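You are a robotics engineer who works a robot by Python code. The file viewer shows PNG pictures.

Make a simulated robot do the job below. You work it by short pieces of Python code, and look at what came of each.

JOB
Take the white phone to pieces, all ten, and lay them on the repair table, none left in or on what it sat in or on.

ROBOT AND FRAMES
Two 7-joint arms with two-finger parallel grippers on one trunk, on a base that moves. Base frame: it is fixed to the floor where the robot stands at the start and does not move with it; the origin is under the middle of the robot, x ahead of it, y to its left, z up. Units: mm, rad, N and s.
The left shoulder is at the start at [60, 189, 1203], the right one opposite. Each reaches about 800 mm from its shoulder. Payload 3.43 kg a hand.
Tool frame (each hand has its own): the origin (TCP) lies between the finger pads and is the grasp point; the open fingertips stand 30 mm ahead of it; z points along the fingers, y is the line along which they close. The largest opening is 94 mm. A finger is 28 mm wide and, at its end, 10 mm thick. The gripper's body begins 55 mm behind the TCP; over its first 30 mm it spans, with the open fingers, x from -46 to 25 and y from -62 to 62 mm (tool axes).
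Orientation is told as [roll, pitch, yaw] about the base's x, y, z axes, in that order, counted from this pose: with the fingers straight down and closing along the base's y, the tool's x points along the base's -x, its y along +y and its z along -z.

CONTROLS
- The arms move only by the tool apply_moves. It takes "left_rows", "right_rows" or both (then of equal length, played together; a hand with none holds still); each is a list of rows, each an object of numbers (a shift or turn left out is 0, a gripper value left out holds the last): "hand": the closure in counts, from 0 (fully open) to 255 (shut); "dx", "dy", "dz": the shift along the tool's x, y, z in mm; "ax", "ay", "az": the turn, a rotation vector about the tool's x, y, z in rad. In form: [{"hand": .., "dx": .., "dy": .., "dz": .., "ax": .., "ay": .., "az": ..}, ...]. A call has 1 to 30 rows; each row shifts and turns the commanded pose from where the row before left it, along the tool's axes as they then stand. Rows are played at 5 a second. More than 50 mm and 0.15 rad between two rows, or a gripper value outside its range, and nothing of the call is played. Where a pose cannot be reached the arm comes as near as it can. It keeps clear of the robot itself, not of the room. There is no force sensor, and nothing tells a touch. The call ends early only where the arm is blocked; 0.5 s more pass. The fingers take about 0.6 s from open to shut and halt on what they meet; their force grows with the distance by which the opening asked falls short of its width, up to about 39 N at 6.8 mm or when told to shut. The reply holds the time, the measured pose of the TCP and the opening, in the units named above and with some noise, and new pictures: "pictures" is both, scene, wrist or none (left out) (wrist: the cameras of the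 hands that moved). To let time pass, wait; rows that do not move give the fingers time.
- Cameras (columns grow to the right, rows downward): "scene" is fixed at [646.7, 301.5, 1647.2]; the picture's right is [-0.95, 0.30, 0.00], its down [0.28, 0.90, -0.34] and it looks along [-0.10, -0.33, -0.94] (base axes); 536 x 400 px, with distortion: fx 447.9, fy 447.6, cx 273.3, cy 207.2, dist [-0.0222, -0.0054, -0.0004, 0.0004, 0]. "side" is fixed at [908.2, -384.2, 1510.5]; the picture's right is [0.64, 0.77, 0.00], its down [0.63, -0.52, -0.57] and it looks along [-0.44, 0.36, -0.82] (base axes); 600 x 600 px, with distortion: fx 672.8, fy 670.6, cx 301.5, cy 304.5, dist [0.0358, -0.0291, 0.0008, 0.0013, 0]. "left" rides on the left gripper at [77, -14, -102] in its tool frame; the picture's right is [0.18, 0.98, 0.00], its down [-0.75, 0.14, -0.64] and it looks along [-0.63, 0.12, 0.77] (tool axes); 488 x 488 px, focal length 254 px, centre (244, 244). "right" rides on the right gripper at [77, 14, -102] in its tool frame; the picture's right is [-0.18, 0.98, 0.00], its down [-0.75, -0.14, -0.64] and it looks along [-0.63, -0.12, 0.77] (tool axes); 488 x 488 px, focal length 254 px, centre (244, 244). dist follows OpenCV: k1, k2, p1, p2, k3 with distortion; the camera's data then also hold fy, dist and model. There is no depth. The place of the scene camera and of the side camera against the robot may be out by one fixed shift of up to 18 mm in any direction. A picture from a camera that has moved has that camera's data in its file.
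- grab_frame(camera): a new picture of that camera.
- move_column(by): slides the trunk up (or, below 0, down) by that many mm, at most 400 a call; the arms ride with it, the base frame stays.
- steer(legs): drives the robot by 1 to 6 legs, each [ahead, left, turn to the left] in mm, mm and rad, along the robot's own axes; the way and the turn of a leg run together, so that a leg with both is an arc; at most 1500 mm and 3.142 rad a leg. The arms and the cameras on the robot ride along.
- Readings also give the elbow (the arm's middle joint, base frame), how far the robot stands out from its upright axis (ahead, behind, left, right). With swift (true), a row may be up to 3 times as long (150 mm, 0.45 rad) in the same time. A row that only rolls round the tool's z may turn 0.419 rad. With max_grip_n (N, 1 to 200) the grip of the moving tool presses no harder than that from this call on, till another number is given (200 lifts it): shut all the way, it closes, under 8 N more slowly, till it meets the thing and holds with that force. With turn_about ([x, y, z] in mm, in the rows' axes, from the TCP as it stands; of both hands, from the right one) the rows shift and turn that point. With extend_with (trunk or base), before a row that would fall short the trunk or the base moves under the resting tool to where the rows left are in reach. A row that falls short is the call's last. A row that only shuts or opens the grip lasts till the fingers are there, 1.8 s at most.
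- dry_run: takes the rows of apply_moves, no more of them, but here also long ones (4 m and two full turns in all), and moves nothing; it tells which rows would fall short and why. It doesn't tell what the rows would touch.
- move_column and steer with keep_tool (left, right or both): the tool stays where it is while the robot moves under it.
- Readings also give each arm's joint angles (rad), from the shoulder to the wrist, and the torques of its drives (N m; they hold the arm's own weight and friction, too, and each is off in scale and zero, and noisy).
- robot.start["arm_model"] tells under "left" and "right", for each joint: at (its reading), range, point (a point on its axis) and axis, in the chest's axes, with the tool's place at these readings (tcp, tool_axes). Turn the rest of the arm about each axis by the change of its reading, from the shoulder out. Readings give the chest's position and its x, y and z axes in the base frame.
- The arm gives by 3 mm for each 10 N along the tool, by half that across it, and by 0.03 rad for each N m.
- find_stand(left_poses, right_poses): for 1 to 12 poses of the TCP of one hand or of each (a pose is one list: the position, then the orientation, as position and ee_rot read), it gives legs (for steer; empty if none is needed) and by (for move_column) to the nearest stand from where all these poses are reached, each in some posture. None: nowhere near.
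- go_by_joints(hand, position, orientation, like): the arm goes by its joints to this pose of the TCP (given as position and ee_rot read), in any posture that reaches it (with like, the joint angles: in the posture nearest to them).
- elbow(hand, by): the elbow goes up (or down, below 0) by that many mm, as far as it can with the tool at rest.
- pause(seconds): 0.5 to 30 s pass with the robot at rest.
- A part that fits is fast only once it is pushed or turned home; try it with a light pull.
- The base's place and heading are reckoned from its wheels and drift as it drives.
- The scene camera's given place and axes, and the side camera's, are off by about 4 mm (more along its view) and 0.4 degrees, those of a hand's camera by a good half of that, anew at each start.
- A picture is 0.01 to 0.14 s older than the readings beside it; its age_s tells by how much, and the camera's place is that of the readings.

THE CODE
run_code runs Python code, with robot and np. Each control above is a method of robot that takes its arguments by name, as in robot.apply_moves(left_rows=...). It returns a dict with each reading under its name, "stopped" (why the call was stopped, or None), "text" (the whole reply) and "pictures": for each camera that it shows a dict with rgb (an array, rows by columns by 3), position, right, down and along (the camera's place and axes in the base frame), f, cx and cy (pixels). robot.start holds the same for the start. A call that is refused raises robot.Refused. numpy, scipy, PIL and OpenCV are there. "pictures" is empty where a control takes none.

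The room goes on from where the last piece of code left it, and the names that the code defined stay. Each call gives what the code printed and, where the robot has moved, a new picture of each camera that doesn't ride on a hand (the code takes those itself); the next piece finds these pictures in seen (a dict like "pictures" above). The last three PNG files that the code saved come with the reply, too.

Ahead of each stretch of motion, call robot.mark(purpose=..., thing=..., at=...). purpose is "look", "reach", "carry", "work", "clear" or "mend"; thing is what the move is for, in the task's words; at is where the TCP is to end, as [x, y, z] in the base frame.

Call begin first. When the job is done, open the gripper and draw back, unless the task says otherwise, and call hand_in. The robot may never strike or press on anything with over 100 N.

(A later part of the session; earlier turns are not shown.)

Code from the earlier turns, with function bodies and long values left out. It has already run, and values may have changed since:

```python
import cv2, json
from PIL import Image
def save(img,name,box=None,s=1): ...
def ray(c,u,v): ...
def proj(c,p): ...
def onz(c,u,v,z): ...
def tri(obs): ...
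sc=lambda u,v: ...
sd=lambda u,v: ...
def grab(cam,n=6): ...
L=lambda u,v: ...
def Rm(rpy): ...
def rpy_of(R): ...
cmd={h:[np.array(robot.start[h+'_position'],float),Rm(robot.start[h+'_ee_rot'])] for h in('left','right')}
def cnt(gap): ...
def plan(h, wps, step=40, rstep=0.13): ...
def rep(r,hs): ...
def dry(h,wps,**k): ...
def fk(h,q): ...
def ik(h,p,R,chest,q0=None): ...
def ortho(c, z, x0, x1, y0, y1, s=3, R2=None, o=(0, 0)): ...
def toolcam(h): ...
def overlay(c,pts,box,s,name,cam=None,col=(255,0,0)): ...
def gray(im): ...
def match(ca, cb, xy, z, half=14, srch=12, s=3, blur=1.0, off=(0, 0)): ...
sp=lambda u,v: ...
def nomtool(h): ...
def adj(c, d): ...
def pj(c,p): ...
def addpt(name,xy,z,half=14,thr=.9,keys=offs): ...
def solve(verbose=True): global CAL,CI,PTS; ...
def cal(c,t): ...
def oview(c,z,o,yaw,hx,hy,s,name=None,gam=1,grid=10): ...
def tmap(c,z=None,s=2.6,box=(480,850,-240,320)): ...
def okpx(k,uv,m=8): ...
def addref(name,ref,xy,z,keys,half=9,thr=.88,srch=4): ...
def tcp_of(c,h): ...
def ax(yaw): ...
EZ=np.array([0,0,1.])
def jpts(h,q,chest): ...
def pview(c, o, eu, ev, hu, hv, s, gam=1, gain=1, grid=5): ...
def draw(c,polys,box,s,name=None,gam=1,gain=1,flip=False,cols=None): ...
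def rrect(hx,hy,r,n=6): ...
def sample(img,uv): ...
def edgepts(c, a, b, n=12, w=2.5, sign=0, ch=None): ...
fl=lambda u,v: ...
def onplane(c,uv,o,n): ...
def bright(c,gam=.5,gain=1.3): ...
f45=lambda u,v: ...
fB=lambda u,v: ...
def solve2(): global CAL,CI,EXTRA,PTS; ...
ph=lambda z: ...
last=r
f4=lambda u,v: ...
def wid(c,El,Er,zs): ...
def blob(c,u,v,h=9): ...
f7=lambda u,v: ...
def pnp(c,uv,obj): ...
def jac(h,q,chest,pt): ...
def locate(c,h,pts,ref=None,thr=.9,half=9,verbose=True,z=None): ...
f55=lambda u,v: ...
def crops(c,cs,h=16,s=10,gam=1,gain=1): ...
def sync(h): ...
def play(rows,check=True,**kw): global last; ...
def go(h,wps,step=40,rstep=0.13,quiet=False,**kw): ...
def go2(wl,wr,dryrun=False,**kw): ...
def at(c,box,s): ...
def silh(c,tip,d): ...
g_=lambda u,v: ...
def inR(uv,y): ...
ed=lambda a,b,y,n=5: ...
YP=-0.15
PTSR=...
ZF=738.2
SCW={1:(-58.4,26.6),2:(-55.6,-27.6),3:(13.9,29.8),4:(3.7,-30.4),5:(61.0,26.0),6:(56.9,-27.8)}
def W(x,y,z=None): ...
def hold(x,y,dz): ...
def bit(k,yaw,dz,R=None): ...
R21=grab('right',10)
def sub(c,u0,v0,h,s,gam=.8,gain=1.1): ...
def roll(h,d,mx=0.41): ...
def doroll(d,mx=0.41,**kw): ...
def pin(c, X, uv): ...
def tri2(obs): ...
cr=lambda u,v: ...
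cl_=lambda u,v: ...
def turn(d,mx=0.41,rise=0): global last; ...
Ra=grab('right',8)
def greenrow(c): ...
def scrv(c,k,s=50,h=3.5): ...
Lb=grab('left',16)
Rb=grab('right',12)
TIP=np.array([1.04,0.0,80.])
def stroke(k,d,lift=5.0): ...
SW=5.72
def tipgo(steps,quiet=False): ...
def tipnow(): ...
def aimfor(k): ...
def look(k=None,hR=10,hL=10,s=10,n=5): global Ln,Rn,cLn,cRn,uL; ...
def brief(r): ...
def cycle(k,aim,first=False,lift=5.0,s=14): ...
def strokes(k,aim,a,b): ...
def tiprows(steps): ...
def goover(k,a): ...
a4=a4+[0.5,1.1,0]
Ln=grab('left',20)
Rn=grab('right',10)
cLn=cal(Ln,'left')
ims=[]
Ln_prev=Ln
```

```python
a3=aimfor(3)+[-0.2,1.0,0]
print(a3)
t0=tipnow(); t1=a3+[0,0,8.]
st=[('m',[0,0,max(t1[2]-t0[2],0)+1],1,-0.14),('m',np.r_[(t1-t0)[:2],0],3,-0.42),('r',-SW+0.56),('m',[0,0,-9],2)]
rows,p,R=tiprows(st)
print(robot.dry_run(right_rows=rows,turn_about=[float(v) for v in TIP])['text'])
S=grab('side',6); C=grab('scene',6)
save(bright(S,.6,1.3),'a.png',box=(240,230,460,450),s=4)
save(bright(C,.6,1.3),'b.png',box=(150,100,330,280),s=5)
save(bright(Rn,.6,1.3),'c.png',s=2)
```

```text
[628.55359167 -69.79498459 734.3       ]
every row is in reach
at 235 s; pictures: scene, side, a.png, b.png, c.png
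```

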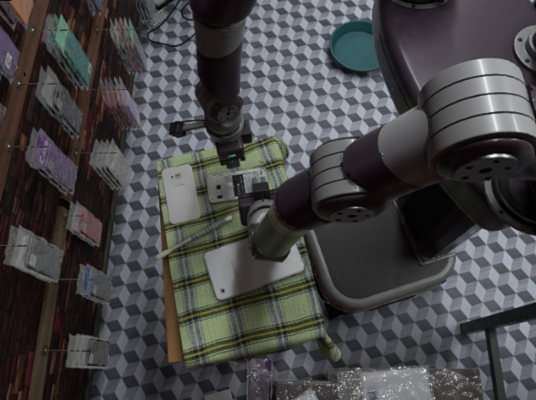

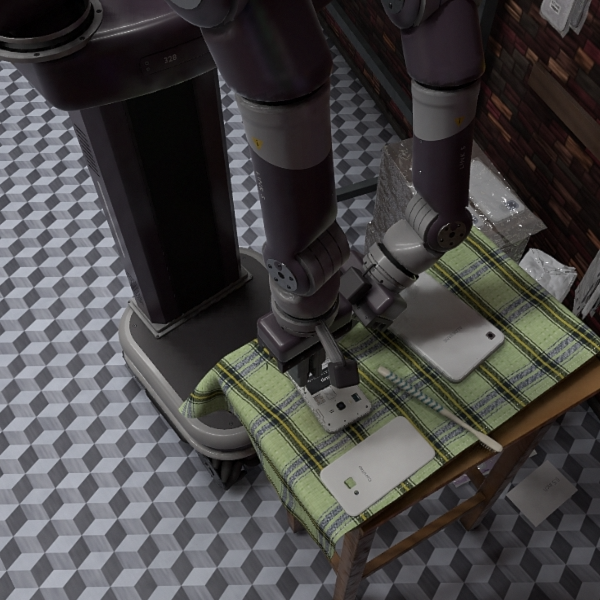

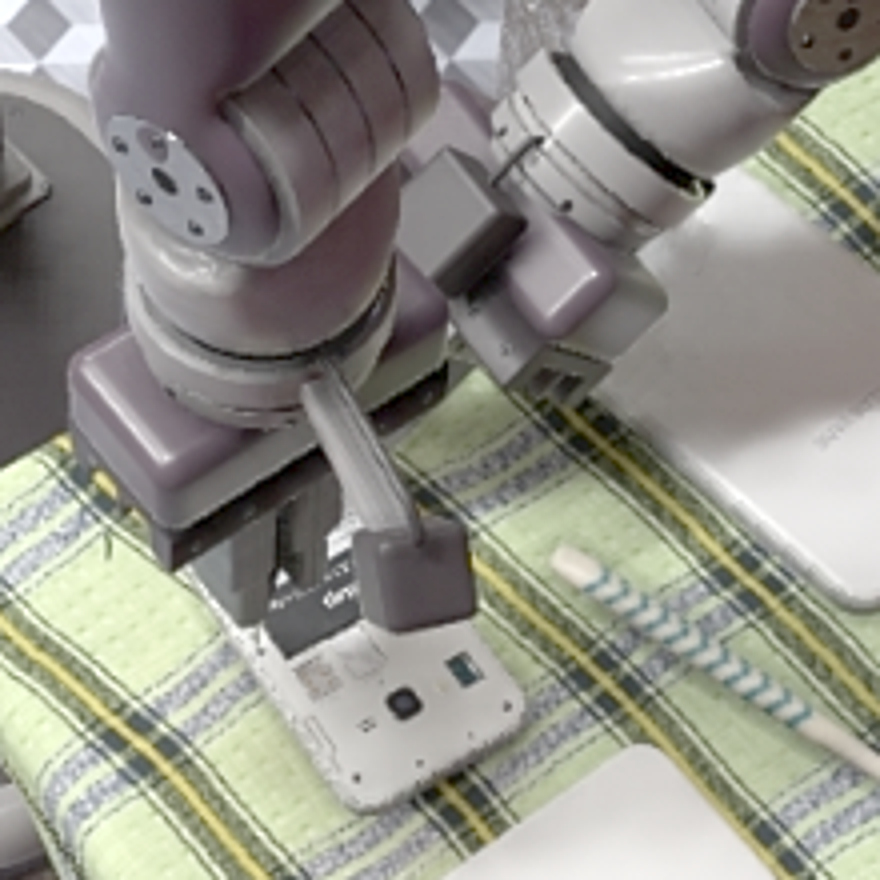

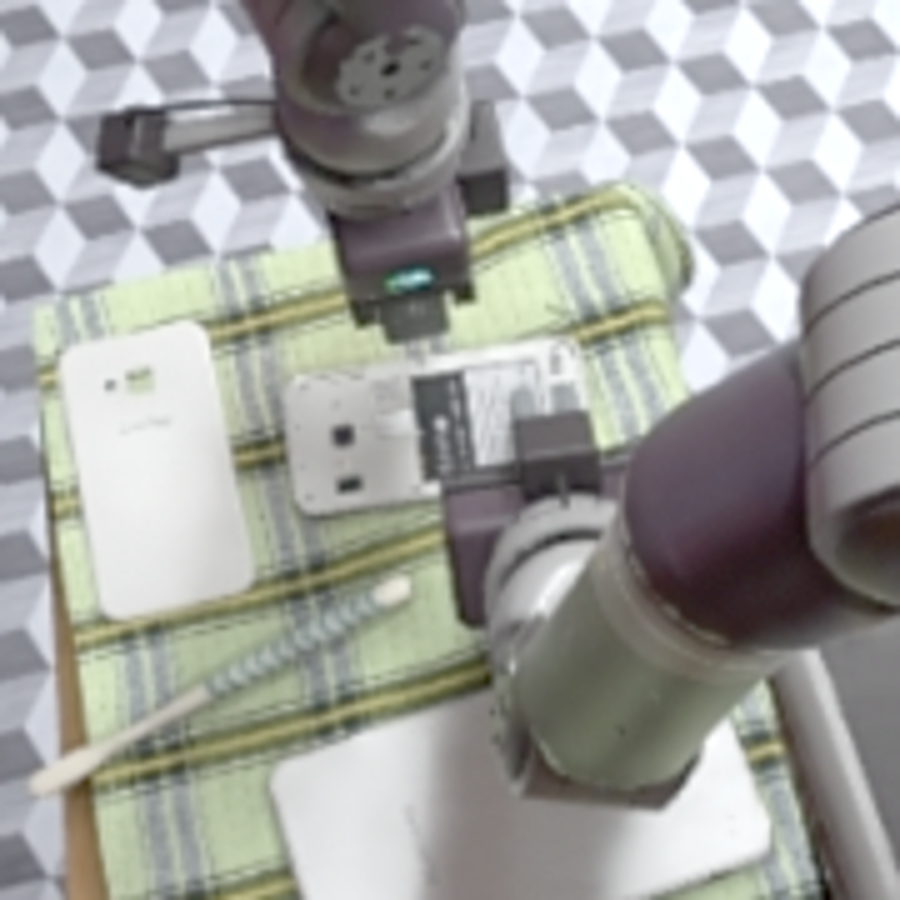

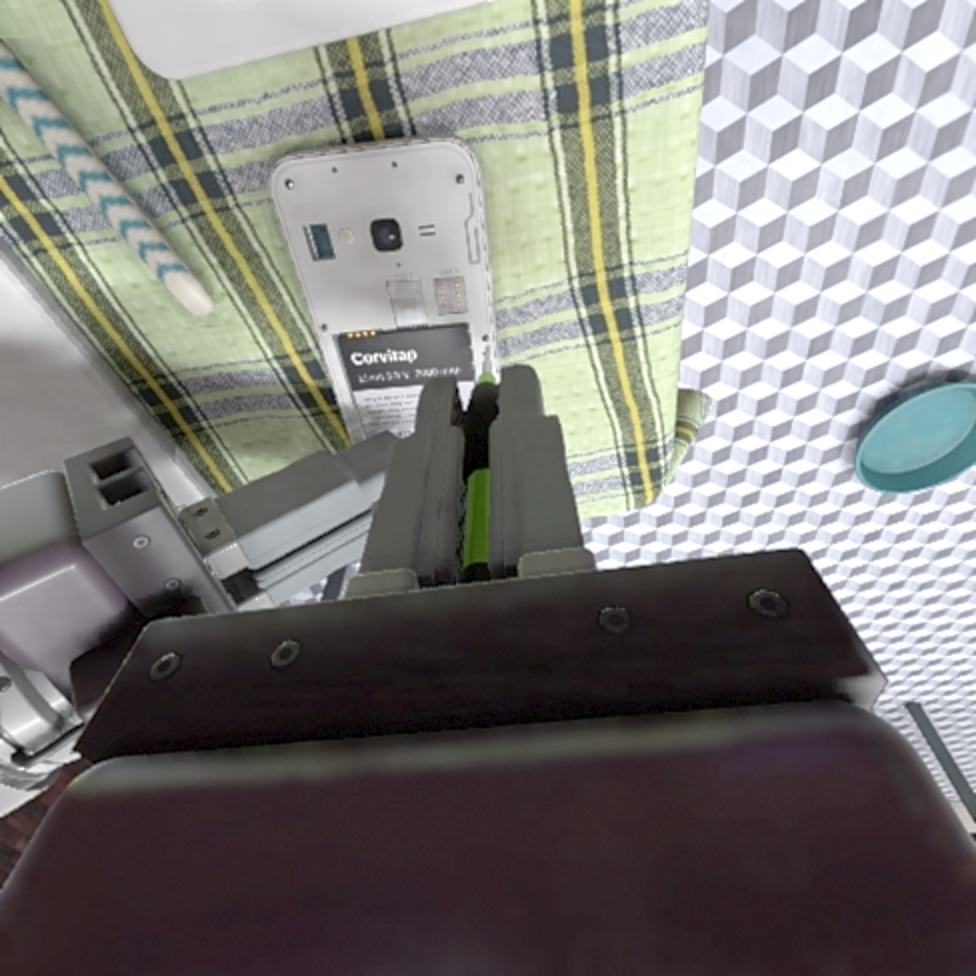

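```python
cR=cal(Rn,'right'); pR,RR=tcp_of(cR,'right'); pL,RL_=tcp_of(cal(Ln,'left'),'left')
pts=np.array([(538,368),(545,415),(560,418),(582,545),(596,565),(425,382),(397,440),(363,570),(350,592)])/2-.25
q=onplane(cR,pts,pR+14*RR[:,0],RR[:,0]); print(((q-pR)@RR).round(1))
pts=np.array([(150,620),(803,550),(76,750),(886,680)])/2-.25
q=onplane(cR,pts,pR+25*RR[:,0],RR[:,0]); print(((q-pR)@RR).round(1))
# left rail end face on plane y_L=62
pts=np.array([(66,460),(131,439),(150,495),(82,522)])/2-.25
q=onplane(cR,pts,pL+62*RL_[:,1],RL_[:,1]); print(((q-pL)@RL_).round(1)); print(q.round(1))
save(bright(Rn,.6,1.3),'c.png',box=(0,190,220,400),s=5)
```

```text
[[ 14.   17.2  25.2]
 [ 14.   17.1   1. ]
 [ 14.   20.4  -1.3]
 [ 14.   20.  -41.7]
 [ 14.   21.6 -46.5]
 [ 14.  -14.9  28.1]
 [ 14.  -19.    0.2]
 [ 14.  -19.3 -41.2]
 [ 14.  -20.7 -46. ]]
[[ 25.  -45.9 -56.3]
 [ 25.   46.5 -57.5]
 [ 25.  -45.1 -75.3]
 [ 25.   46.4 -75.2]]
[[ -6.   62.  -68.7]
 [ -8.2  62.  -53.3]
 [-39.8  62.  -54.7]
 [-38.8  62.  -68.7]]
[[635.6 -20.2 815.8]
 [633.6 -33.3 807.8]
 [630.7 -52.1 833.1]
 [632.4 -40.8 841.2]]
at 235 s; pictures: c.png
```

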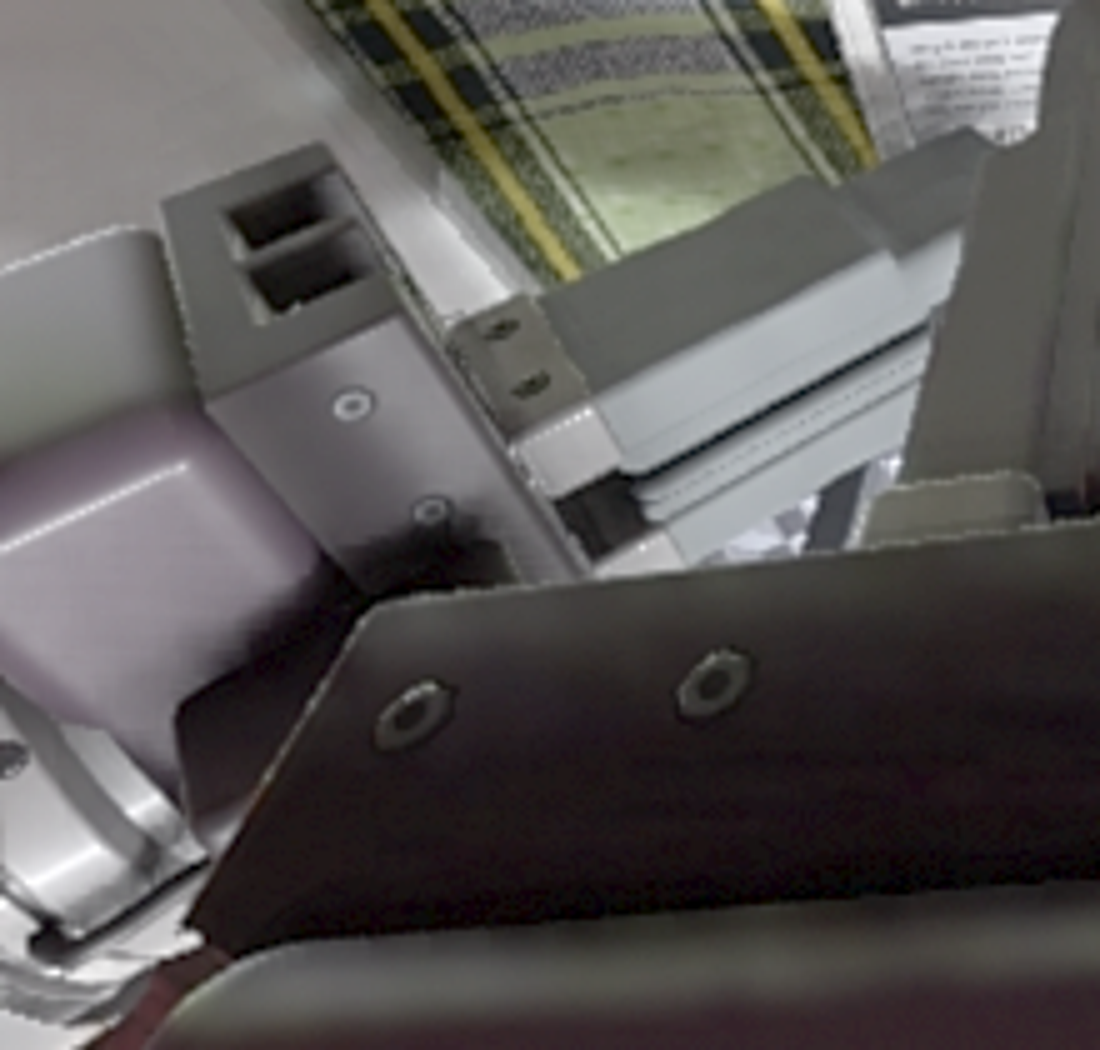

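```python
goover(3,a3)
```

```text
right pos [627.7, -70.6, 820.9] rot [-0.004, 0.002, -2.634] gap 11.0 | cmd [627.6 -70.3 818.9] [ 0.    0.   -2.63] 255 | tq [0.37, -14.36, -7.0, -2.53, -0.12, -0.13, -0.06]
t 238.6 stopped None
[628.55359167 -69.79498459 738.9       ]
at 239 s; pictures: scene, side, a.png
```

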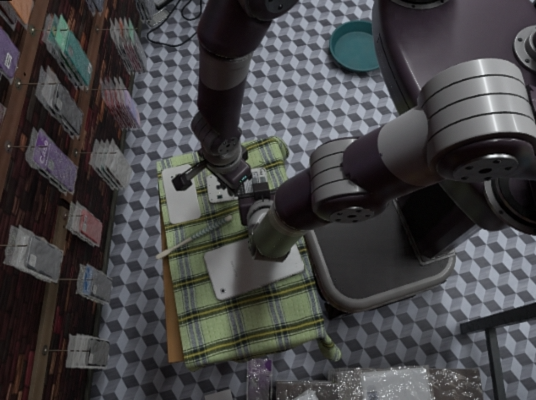

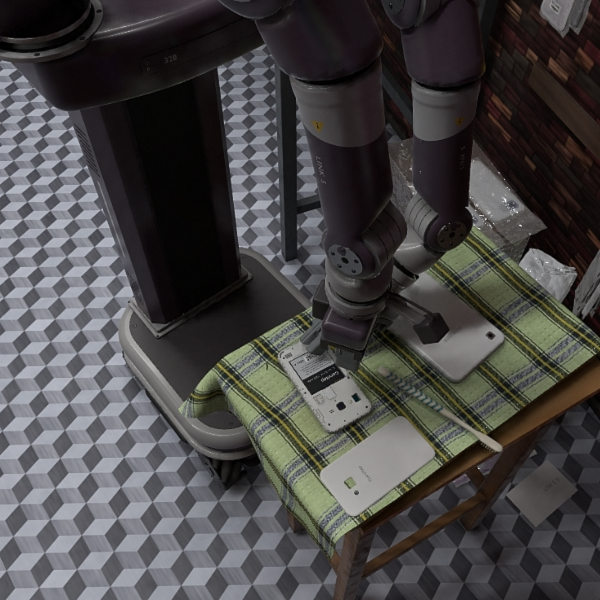

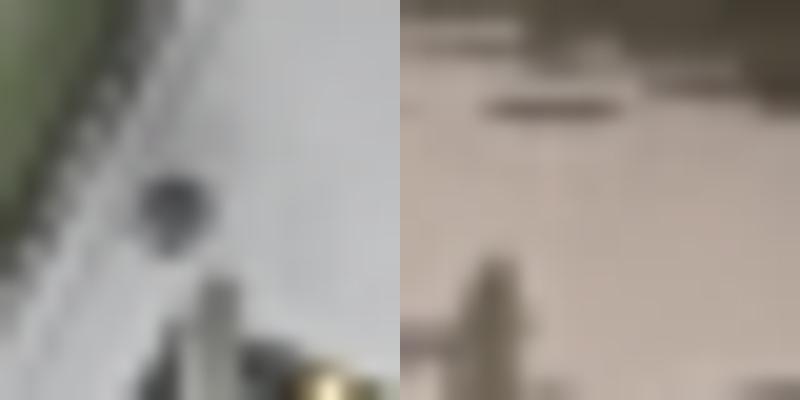

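```python
names=[k for k,v in list(globals().items()) if isinstance(v,dict) and 'rgb' in v and v['rgb'].shape[0]==488]
print(names)
Rn=grab('right',12); Ln=grab('left',12)
save(np.hstack([np.array(Image.fromarray(bright(c,.7,1.2)).crop((220,155,265,245)).resize((450,900),Image.BICUBIC)) for c in (cR,Rn)]),'a.png')
save(bright(Ln,.8,1.1),'b.png',box=(320,180,410,300),s=8)
```

```text
['Rr', 'A', 'B', 'L2', 'R2', 'cL2', 'L3', 'R3', 'cL3', 'cR3', 'L4', 'R4', 'cL4', 'cR4', 'L5', 'R5', 'cL5', 'cR5', 'L6', 'R6', 'cL6', 'cR6', 'L7', 'R7', 'cL7', 'cR7', 'c', 'L8', 'R8', 'cL8', 'cR8', 'R9', 'R10', 'c10', 'c9', 'R11', 'c11', 'L11', 'cL11', 'R12', 'L12', 'c12', 'cL12', 'R13', 'L13', 'c13', 'cL13', 'cA', 'cR2', 'L14', 'cL14', 'L15', 'R16', 'L16', 'cR16', 'cL16', 'R17', 'L17', 'cR17', 'R18', 'L18', 'cR18', 'cL18', 'R19', 'R20', 'L20', 'cR20', 'cL20', 'cL15', 'R21', 'L21', 'cR', 'cL', 'Rn', 'Ln', 'cRn', 'cLn', 'Lpre', 'L0', 'La', 'Ra', 'c13b', 'Lb', 'Rb', 'Ln_prev']
at 239 s; pictures: a.png, b.png
```

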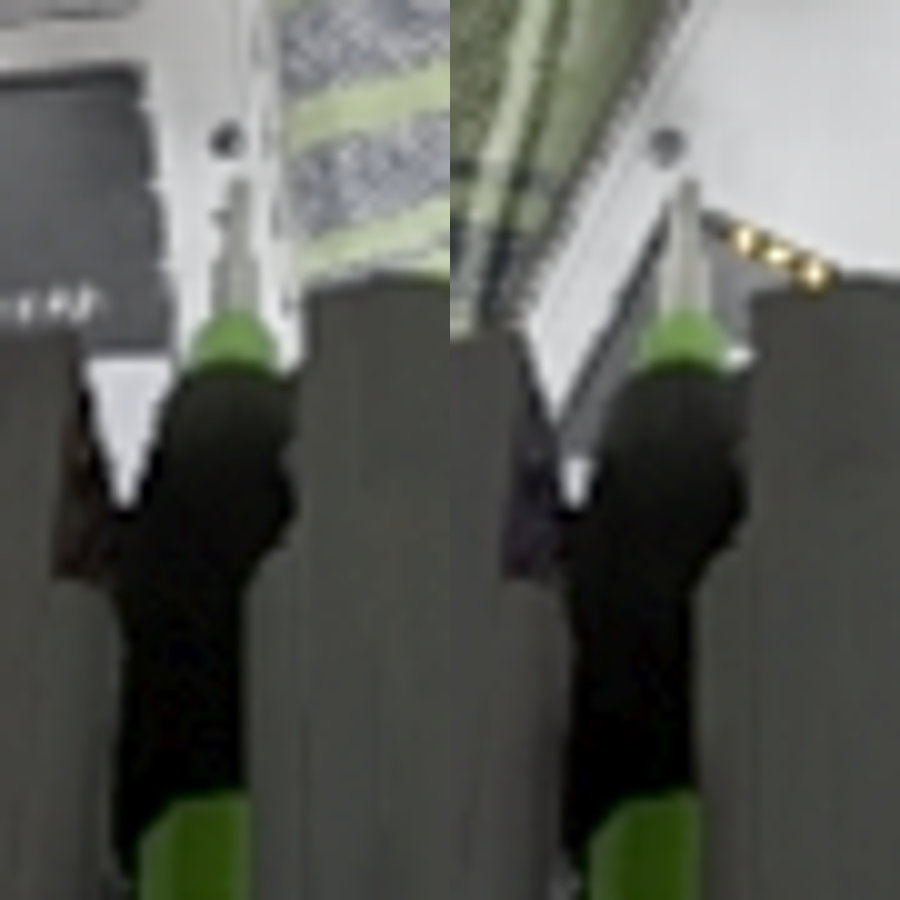

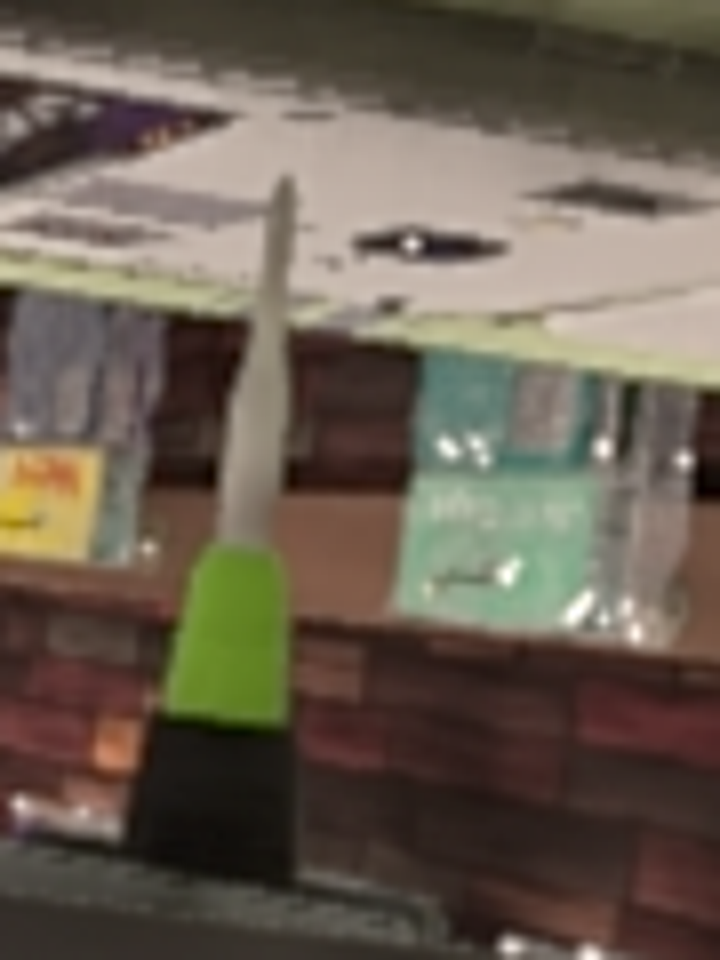

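```python
save(np.hstack([np.array(Image.fromarray(bright(c,.7,1.2)).crop((225,160,260,250)).resize((350,900),Image.BICUBIC)) for c in (R21,Ra,Rb,Rn)]),'a.png')
def bitfeat(c):
    g=c['rgb'].astype(float); gr=g[...,1]-(g[...,0]+g[...,2])/2
    a=np.clip(gr[180:197,234:252]-12,0,None); v,u=np.mgrid[180:197,234:252]
    b=gr[226:245,237:243].mean(1)
    return round((a*u).sum()/a.sum(),2),round((a*v).sum()/a.sum(),2),b.round(0)
for c in (R21,Ra,Rb,cR,Rn): print(bitfeat(c))
cLn=cal(Ln,'left'); cRn=cal(Rn,'right'); print(tcp_of(cRn,'right')[0], last['right_finger_gap'])
```

```text
(np.float64(241.82), np.float64(187.84), array([-0., -0., -0., -0., -0., -0., -0., -0.,  1.,  4., 11., 18., 22., 23., 24., 24., 24., 24., 24.]))
(np.float64(242.95), np.float64(187.67), array([ 0., -0.,  0., -0.,  0.,  0.,  0.,  0.,  0.,  1.,  6., 11., 15., 16., 16., 16., 16., 16., 16.]))
(np.float64(242.98), np.float64(187.59), array([ 0., -0.,  0., -0., -0., -0.,  0.,  0.,  0.,  0.,  3.,  9., 12., 14., 14., 14., 15., 14., 14.]))
(np.float64(243.15), np.float64(188.47), array([ 1.,  0.,  0., -0.,  0.,  0.,  1.,  1.,  8., 14., 18., 20., 20., 21., 21., 21., 20., 20., 20.]))
(np.float64(243.01), np.float64(188.28), array([ 0.,  0.,  0.,  0.,  0.,  0.,  0.,  1.,  6., 14., 17., 19., 19., 19., 19., 20., 19., 20., 20.]))
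[628.3167933  -70.6028502  821.81353322] 11.0
at 239 s; pictures: a.png
```

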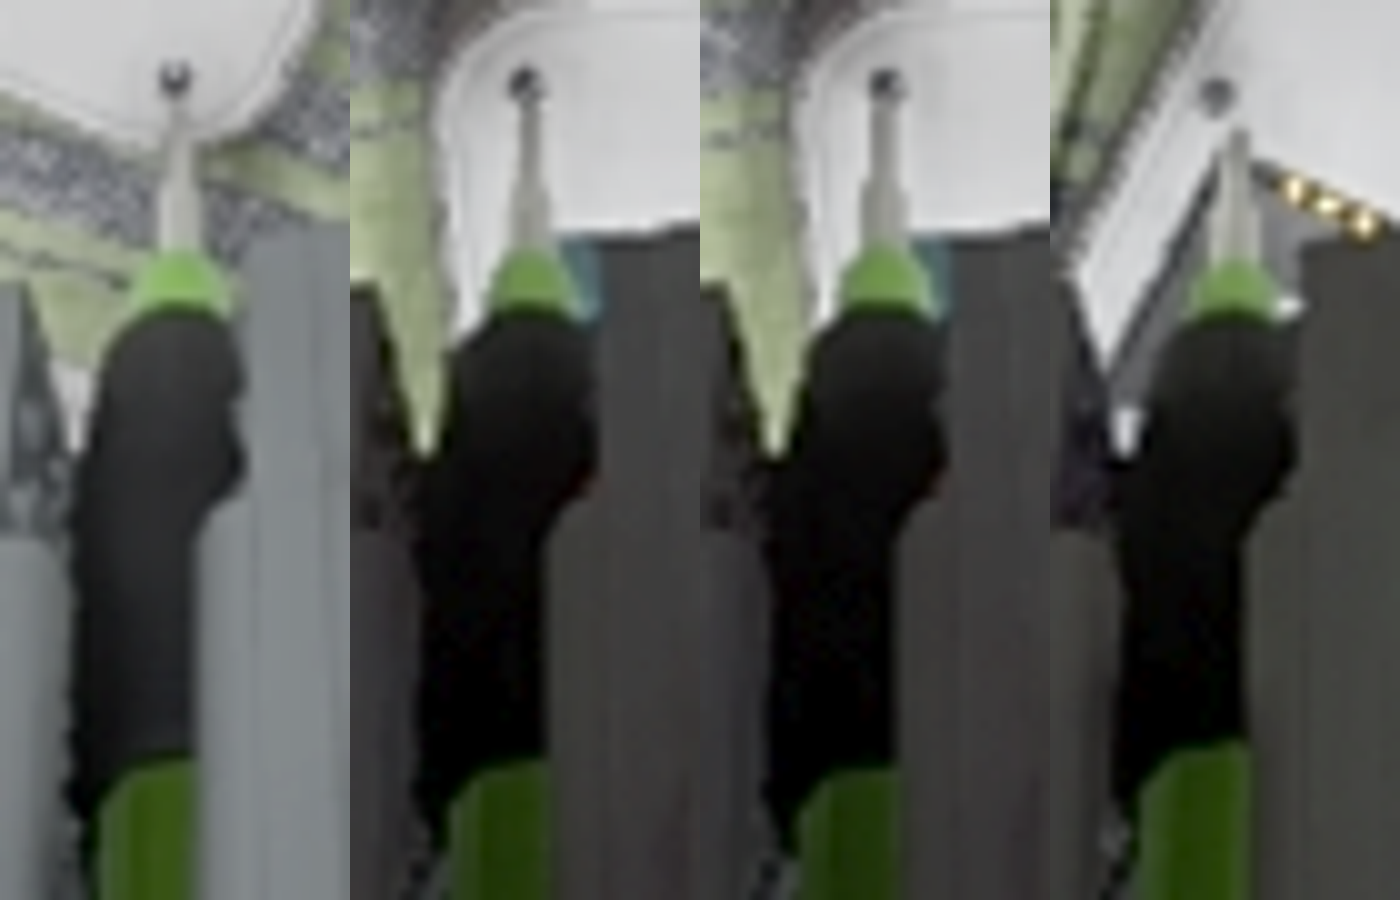

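```python
def shift(a,b,box):
    x0,y0,x1,y1=box
    A_=cv2.cvtColor(a['rgb'],cv2.COLOR_RGB2GRAY).astype(np.float32); B_=cv2.cvtColor(b['rgb'],cv2.COLOR_RGB2GRAY).astype(np.float32)
    A_=cv2.GaussianBlur(A_,(0,0),1)[y0:y1,x0:x1];B_=cv2.GaussianBlur(B_,(0,0),1)[y0:y1,x0:x1]
    M=np.eye(2,3,dtype=np.float32); cc,M=cv2.findTransformECC(A_,B_,M,cv2.MOTION_TRANSLATION); return M[:,2].round(2),round(cc,3)
for b in [(10,130,110,240),(200,60,400,130),(385,225,480,270),(375,200,445,218),(275,190,340,208)]:
    print(b,shift(Ln_prev,Ln,b),shift(Lb,Ln,b))
print(tcp_of(cR,'right')[0]); print(last['text'][:1800])
```

```text
(10, 130, 110, 240) (array([-0.13,  0.11], dtype=float32), 0.992) (array([-0.29, -0.19], dtype=float32), 0.982)
(200, 60, 400, 130) (array([-0.64,  1.11], dtype=float32), 0.999) (array([-1.61,  0.14], dtype=float32), 0.996)
(385, 225, 480, 270) (array([-0.14,  0.29], dtype=float32), 0.993) (array([ 0.48, -0.19], dtype=float32), 0.959)
(375, 200, 445, 218) (array([-0.54,  0.06], dtype=float32), 0.814) (array([-0.58, -1.21], dtype=float32), 0.925)
(275, 190, 340, 208) (array([-0.14,  0.09], dtype=float32), 0.964) (array([-1.75, -0.59], dtype=float32), 0.983)
[ 608.87979413 -126.83793679  820.6527485 ]
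clock: 238.6
left_position: [568.5, -59.9, 768.5]
left_ee_rot: [0.002, -0.879, -1.727]
left_finger_gap: 6.5
left_joint angles: [-0.272, 1.175, 1.087, 0.637, -1.655, -0.874, 0.312]
left_joint torques: [-0.1, -11.52, -4.59, -0.94, -0.17, 0.02, -0.05]
left_elbow: [496.6, 125.9, 1152.9]
right_position: [627.7, -70.6, 820.9]
right_ee_rot: [-0.004, 0.002, -2.634]
right_finger_gap: 11.0
right_joint angles: [-0.309, 0.951, 0.599, 1.354, 0.012, 0.236, 2.932]
right_joint torques: [0.37, -14.36, -7.0, -2.53, -0.12, -0.13, -0.06]
right_elbow: [532.9, -103.1, 1279.2]
right joints allow a turn about the tool's z of: [0.0, -5.934]
trunk travel left (down, up): [-793.0, 197.0]
robot x, y, heading: [197.6, 1.7, 0.005]
stands out: [530.0, 230.0, 270.0, 271.0]
chest position: [199.9, -0.8, 1219.8]
chest axes: [[1.0, 0.0031, -0.0017], [-0.0031, 1.0, 0.0], [0.0017, 0.0001, 1.0]]
at 239 s; pictures: none, as the robot has not moved
```

```python
pR,RR=tcp_of(cRn,'right')
def tipfrom(c,uv):
    p,R=tcp_of(c,'right'); q=onplane(c,[uv],p+80*R[:,2],R[:,2])[0]; return (q-p)@R
print(tipfrom(cRn,(242.8,170)),tipfrom(cRn,(243.1,172.2)))
def blob(c,u0,v0,r=4,bg=None):
    g=c['rgb'].astype(float).mean(2); u0=int(round(u0));v0=int(round(v0))
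    w=g[v0-r:v0+r+1,u0-r:u0+r+1]; V,U=np.mgrid[v0-r:v0+r+1,u0-r:u0+r+1]
    b=bg or np.median(w); a=np.clip(b*.9-w,0,None)*((U-u0)**2+(V-v0)**2<=(r-.9)**2)
    return np.array([(a*U).sum()/a.sum(),(a*V).sum()/a.sum()])
uv=blob(Rn,241,169); print(uv)
s3=onplane(cRn,[uv],np.array([0,0,ZF]),EZ)[0]; tp=pR+RR@tipfrom(cRn,(243.1,172.2)); print(s3,tp,s3-tp)
print(tcp_of(cLn,'left')[0],tcp_of(cal(Ln_prev,'left'),'left')[0],tcp_of(cal(Lb,'left'),'left')[0])
# left view
uh=(320+308/8-.5,180+116/8-.5); ut=(320+287/8-.5,180+175/8-.5)
h=onplane(cLn,[uh],s3,np.array([0,1.,0]))[0]; t=onplane(cLn,[ut],tp,np.array([0,1.,0]))[0]; print(h,t,h-t)
```

```text
[ 0.81450809 -0.15349366 80.        ] [-0.93751191 -0.25492872 80.        ]
[241.16635284 168.93076477]
[627.67535667 -68.9371821  738.2       ] [627.20144059 -70.68985307 741.81545614] [ 0.47391609  1.75267098 -3.61545614]
[566.96814364 -59.22587214 767.1505737 ] [566.85237347 -59.32737305 767.50376392] [566.4981643  -58.81044656 767.3704885 ]
[626.33948445 -68.9371821  737.43769815] [626.13219804 -70.68985307 741.23804421] [ 0.20728641  1.75267098 -3.80034606]
at 239 s; pictures: none, as the robot has not moved
```

```python
TIP=np.array([-0.9,-0.2,80.]); TIPUV=(243.1,172.2)
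a3=tipnow()+[0.1,1.75,0]; a3[2]=733.3
def cycle(k,aim,first=False,lift=5.0,s=14):
    st=[] if first else [('r',-SW),('m',aim+[0,0,3.6]-tipnow(),1)]
    _,p,R=tiprows(st); r=tipgo(st+[('m',aim-(p+R@TIP),3)],True); brief(r)
    i1=look(k,s=s,n=8); pa,Ra_=tcp_of(cRn,'right'); 
    r=tipgo([('r',SW),('m',[0,0,lift],2)],True)
    i2=look(k,s=s,n=8); pb,Rb_=tcp_of(cRn,'right')
    print('seat',(pa+Ra_@TIP-aim).round(1),'z',round(pa[2]-80,1),'| free off',(pb+Rb_@TIP-tipnow()).round(1),'chest',r['chest position'][2],'collar',bitfeat(Rn)[:2])
    return np.hstack([i1,i2])
robot.mark(purpose="work",thing="screw 3 of the white phone",at=[float(v) for v in (a3+[0,0,80])])
strokes(3,a3,0,2)
```

```text
239.6 [628.8, -69.3, 816.8] [0.74, -12.35, -6.34, -2.81, -0.14, -0.43, 0.02] | seat [0.4 0.7 2.3] z 735.5 | free off [ 0.   1.2 -1. ] chest 1220.4 collar (np.float64(243.42), np.float64(188.96))
247.0 [629.0, -66.9, 815.8] [-0.2, -11.54, -5.62, -2.41, 0.17, -0.28, -0.15] | seat [-0.1  1.8  2.7] z 736.0 | free off [-0.9  1.3  0.7] chest 1220.3 collar (np.float64(243.51), np.float64(188.78))
at 250 s; pictures: scene, side, a.png
```

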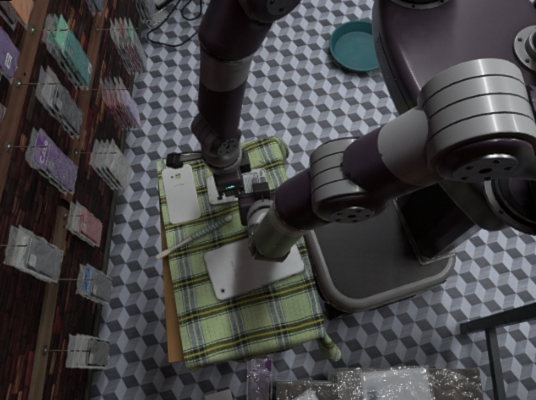

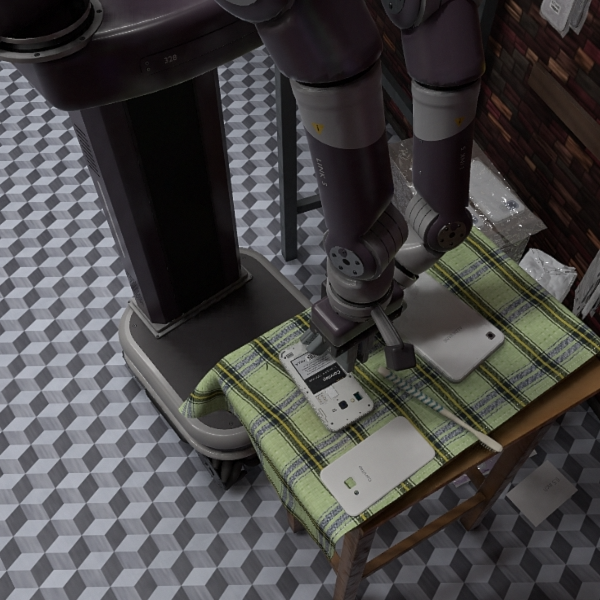

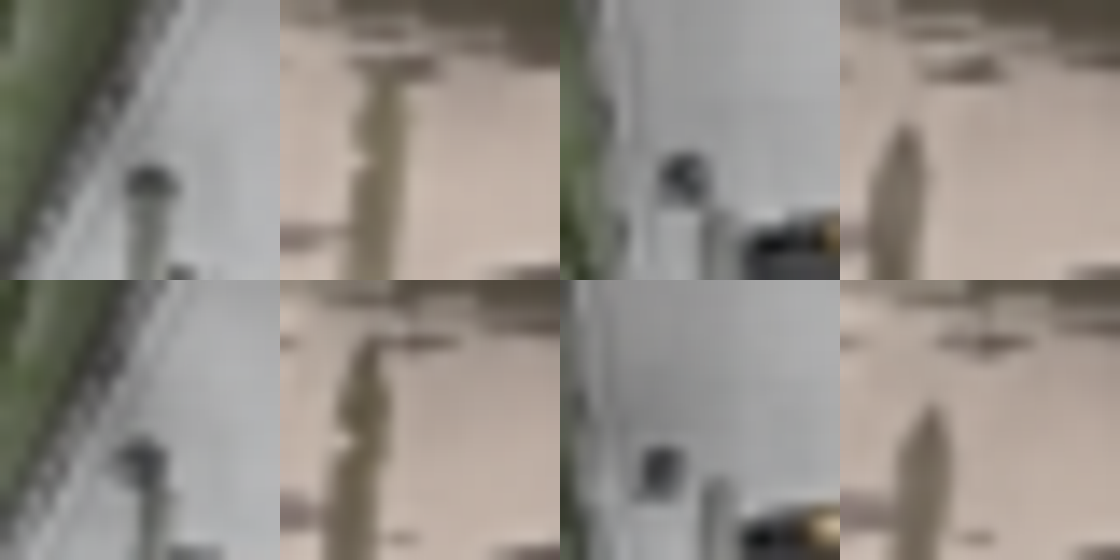

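```python
R3a=cRn
def edges(c):
    g=c['rgb'].astype(float); gr=g[...,1]-(g[...,0]+g[...,2])/2
    def cross(p,v0,lo,hi):
        t=(lo+hi)/2
        for i in range(len(p)-1):
            if (p[i]-t)*(p[i+1]-t)<=0 and p[i]!=p[i+1]: return round(v0+i+(t-p[i])/(p[i+1]-p[i]),2)
    G=g[...,1]
    p=G[187:197,241:245].mean(1); e1=cross(p,187,p[0:2].mean(),p[-2:].mean())
    p=gr[226:245,237:243].mean(1); e2=cross(p,226,p[:3].mean(),p[-3:].mean())
    p=gr[180:190,242:245].mean(1); e0=cross(p,180,p[:2].mean(),p[-2:].mean())
    return e0,e1,e2
Rn=grab('right',14); Ln=grab('left',14); cRn=cal(Rn,'right'); cLn=cal(Ln,'left')
for c in (R21,Ra,Rb,cR,Rn): print(edges(c))
print(tcp_of(cRn,'right')[0],cmd['right'][0],tcp_of(cLn,'left')[0])
cc=locate(Rn,'right',PTSR)
v=oview(cc,ZF,W(0,0)[:2],YP,75,45,7,'a.png',gam=.8)
save(bright(Ln,.8,1.1),'b.png',box=(210,150,450,280),s=5)
```

```text
(np.float64(184.67), np.float64(189.81), np.float64(236.2))
(np.float64(184.61), np.float64(189.85), np.float64(236.41))
(np.float64(184.13), np.float64(189.7), np.float64(236.76))
(np.float64(185.76), np.float64(190.5), np.float64(234.4))
(np.float64(186.04), np.float64(190.75), np.float64(234.57))
[627.12931337 -68.09751977 819.00151029] [627.752553  -69.0664973 818.32     ] [566.96415595 -59.22789118 767.30354464]
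272 pts rms 1.4 tcp [627.97 -69.21 818.94] [-0.0185 -0.0003  3.0891] given [627.13 -68.1  819.  ] tips over table 58.24
at 250 s; pictures: a.png, b.png
```

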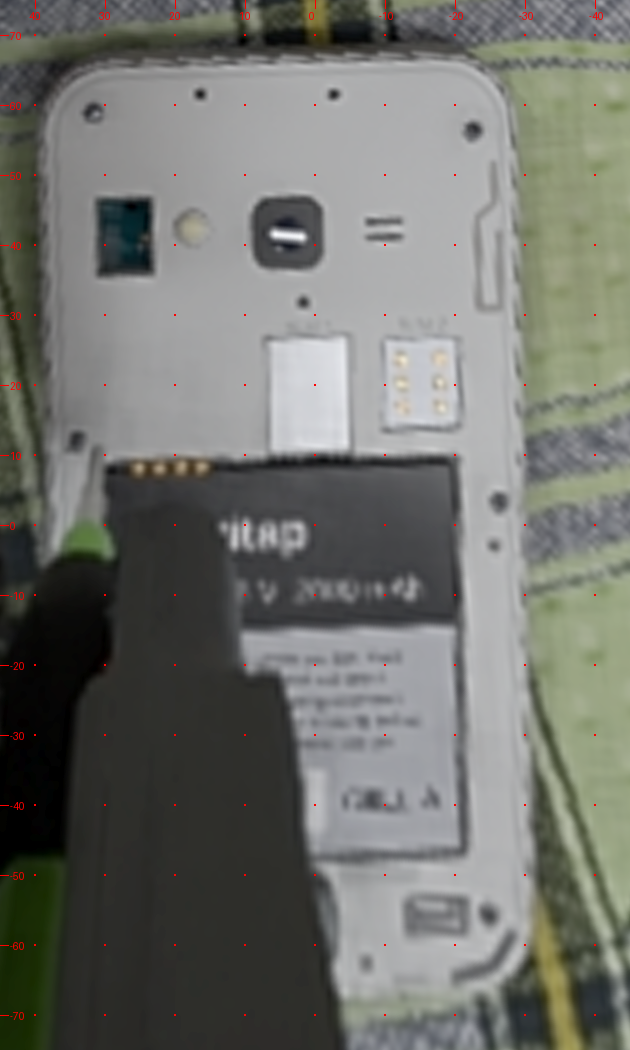

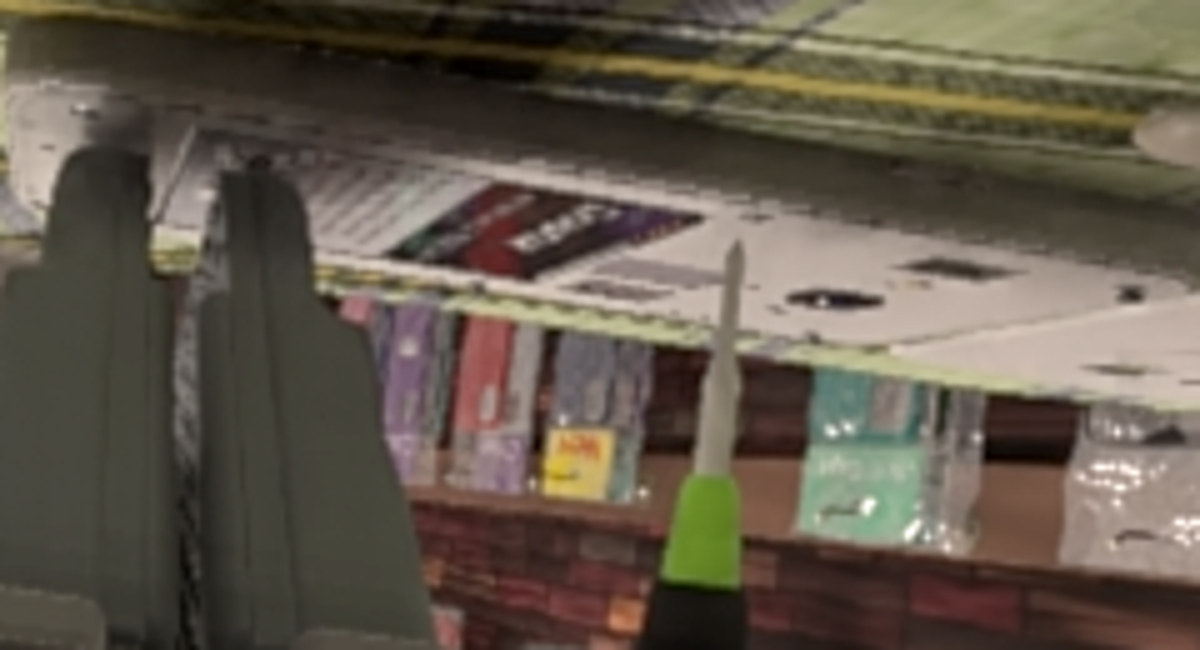

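```python
ims=[np.array(Image.fromarray(bright(c,.8,1.1)).crop((205,150,345,215)).resize((1120,520),Image.BICUBIC)) for c in (Lb,Ln)]
save(np.vstack(ims),'a.png')
print(last['left_joint torques'])
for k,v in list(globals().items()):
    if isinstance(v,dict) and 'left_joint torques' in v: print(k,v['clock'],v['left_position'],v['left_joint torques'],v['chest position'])
print(PTSR[:3],len(PTSR))
```

```text
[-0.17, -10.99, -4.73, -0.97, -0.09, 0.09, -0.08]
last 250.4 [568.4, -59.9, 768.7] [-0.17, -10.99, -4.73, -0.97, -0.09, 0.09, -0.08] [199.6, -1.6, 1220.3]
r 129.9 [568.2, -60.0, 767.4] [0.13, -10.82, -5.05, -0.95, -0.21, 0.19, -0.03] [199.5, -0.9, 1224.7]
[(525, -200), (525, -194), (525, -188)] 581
at 250 s; pictures: a.png
```

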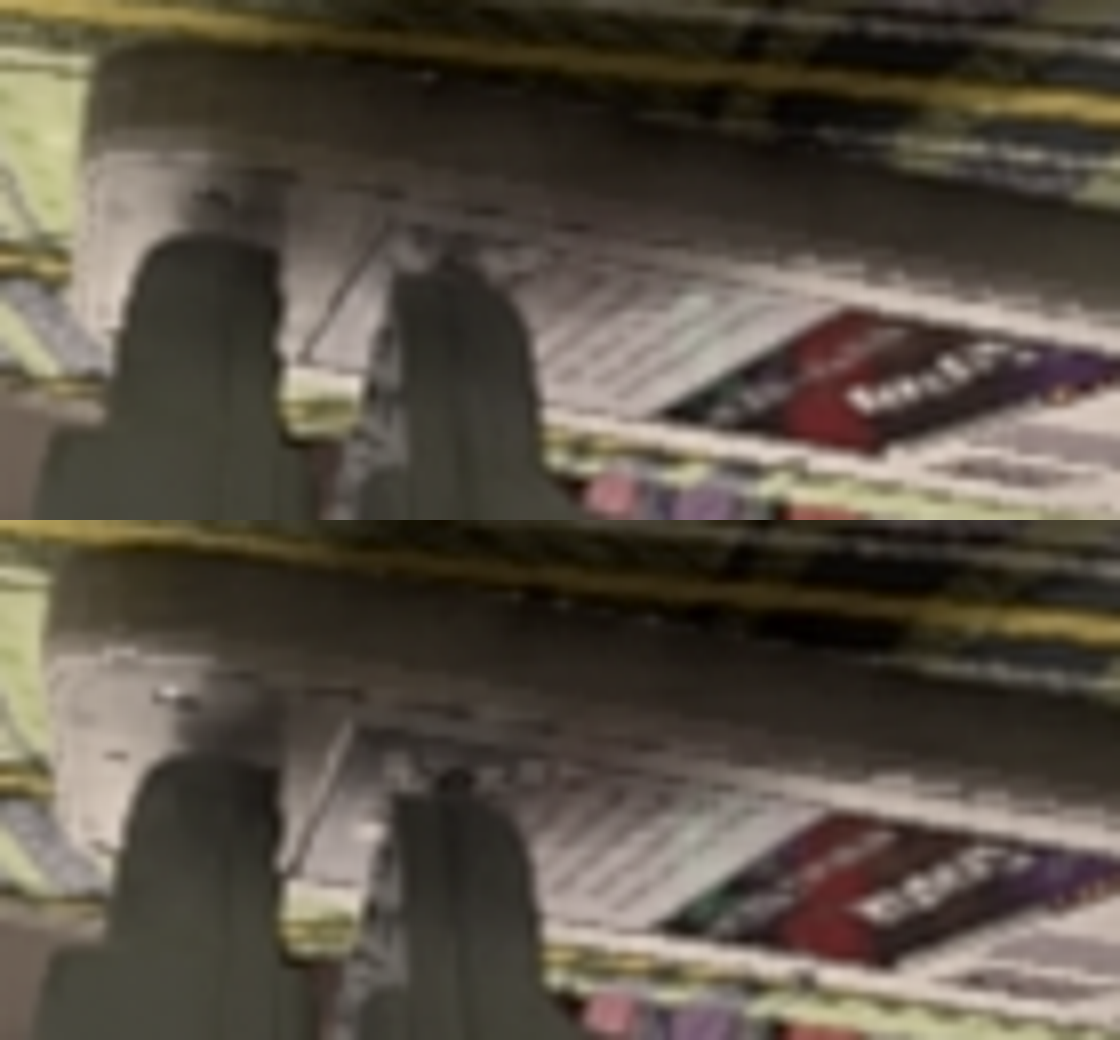

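```python
def findscrew(c,guess,z,rad=3.5):
    uv0=pj(c,np.r_[guess[:2],z])[0]
    g=cv2.GaussianBlur(c['rgb'].astype(np.float32).mean(2),(0,0),1.2); bg=cv2.medianBlur(c['rgb'].mean(2).astype(np.uint8),9).astype(np.float32)
    V,U=np.mgrid[0:488,0:488]; m=((U-uv0[0])**2+(V-uv0[1])**2<rad**2)&~((abs(U-TIPUV[0])<2)&(V>TIPUV[1]+0.5))
    d=np.where(m,bg-g,-1e3); v,u=np.unravel_index(d.argmax(),d.shape)
    w=c['rgb'].astype(float).mean(2); mm=((U-u)**2+(V-v)**2<=2.6**2); a=np.clip(bg*.92-w,0,None)**.7*mm
    uv=np.array([(a*U).sum()/a.sum(),(a*V).sum()/a.sum()])
    return onplane(c,[uv],np.array([0,0,z]),EZ)[0],uv,d.max()
s,uv,d=findscrew(cRn,np.array([627.8,-64.9]),ZF+0.3); print(s,uv,d)
pb,Rb_=tcp_of(cRn,'right'); print(pb+Rb_@TIP, tipnow())
s,uv,d=findscrew(R3a,np.array([627.8,-64.9]),ZF+0.3); print(s,uv,d)
print(tipfrom(cRn,(243.5,172.5)))
```

```text
[626.30444535 -64.8811576  738.5       ] [239.73622368 172.24837943] 32.41822
[626.01149755 -67.48720035 739.00633545] [626.8640645  -68.82035063 738.32      ]
[626.30180347 -64.87862856 738.5       ] [239.73383816 172.25231978] 32.82833
[-1.22721833 -0.00185152 80.        ]
at 250 s; pictures: none, as the robot has not moved
```

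```python
TIP=np.array([-1.05,-0.05,80.]); TIPUV=(243.4,172.4)
robot.mark(purpose="work",thing="steady the white phone",at=[float(v) for v in cmd['left'][0]+[0,0,-1.5]])
go('left',[dict(p=cmd['left'][0]+[0,0,-1.5])])
AIM={3:np.array([627.3,-65.9,733.6])}; RISE={3:1}
def offs(c,guess,zs):
    # screw minus tip, from the right camera; height = mean of reading and command
    p,R=tcp_of(c,'right'); dz=0.5*((cmd['right'][0][2]+1.2)-p[2])
    c=dict(c); c['position']=c['position']+[0,0,dz]; t=p+R@TIP+[0,0,dz]
    s,uv,d=findscrew(c,t if guess is None else guess,zs,rad=5)
    return (s-t)[:2],s,t,uv,d
def stroke(k,first=False,s=14,gain=.7):
    i=RISE[k]; aim=AIM[k]+[0,0,max(0,0.27*i-0.25)]
    robot.mark(purpose="work",thing=f"screw {k} of the white phone",at=[float(v) for v in (aim+[0,0,80])])
    st=[] if first else [('r',-SW),('m',aim+[0,0,4.2]-tipnow(),1)]
    _,p,R=tiprows(st); r=tipgo(st+[('m',aim-(p+R@TIP),3)],True); tq=r['right_joint torques']
    i1=look(k,s=s,n=6); pa,Ra_=tcp_of(cRn,'right')
    r=tipgo([('r',SW),('m',[0,0,5.5],2)],True); RISE[k]+=1
    i2=look(k,s=s,n=8); o,sp,t,uv,d=offs(cRn,None,ZF+min(.27*RISE[k],1.6)-.3)
    # screw in the reading frame, less the arm's usual offset
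    e=.5*o+.5*(sp[:2]-[0.0,1.0]-AIM[k][:2])
    if d>15 and np.linalg.norm(e)<4: AIM[k][:2]+=gain*e
    print(i,'t',r['clock'],'tq',tq[1:4],'seat',(pa+Ra_@TIP-aim).round(1),'z',round(pa[2]-80,1),'| off',o.round(1),'e',e.round(1),'d',round(d),'aim',AIM[k].round(1),edges(Rn))
    return np.hstack([i1,i2])
np.set_printoptions(legacy='1.25')
save(np.vstack([stroke(3) for j in range(2)]),'a.png')
```

```text
left pos [568.6, -57.9, 768.6] rot [0.005, -0.884, -1.727] gap 6.5 | cmd [567.3 -61.1 764.9] [ 0.    -0.873 -1.721] 239 | tq [0.16, -9.02, -3.92, -0.5, -0.4, 0.58, -0.04]
t 251.0 stopped None
1 t 258.4 tq [-13.24, -6.42, -2.59] seat [-0.1  1.2  3.8] z 737.4 | off [0.7 0.1] e [0.7 0.6] d 43 aim [627.8 -65.5 733.6] (186.25, 190.87, 234.41)
2 t 266.1 tq [-13.06, -6.58, -2.77] seat [1.8 0.4 3.3] z 737.2 | off [ 0.8 -0.5] e [ 0.9 -0.2] d 39 aim [628.4 -65.7 733.6] (186.21, 190.84, 234.37)
at 266 s; pictures: scene, side, a.png
```

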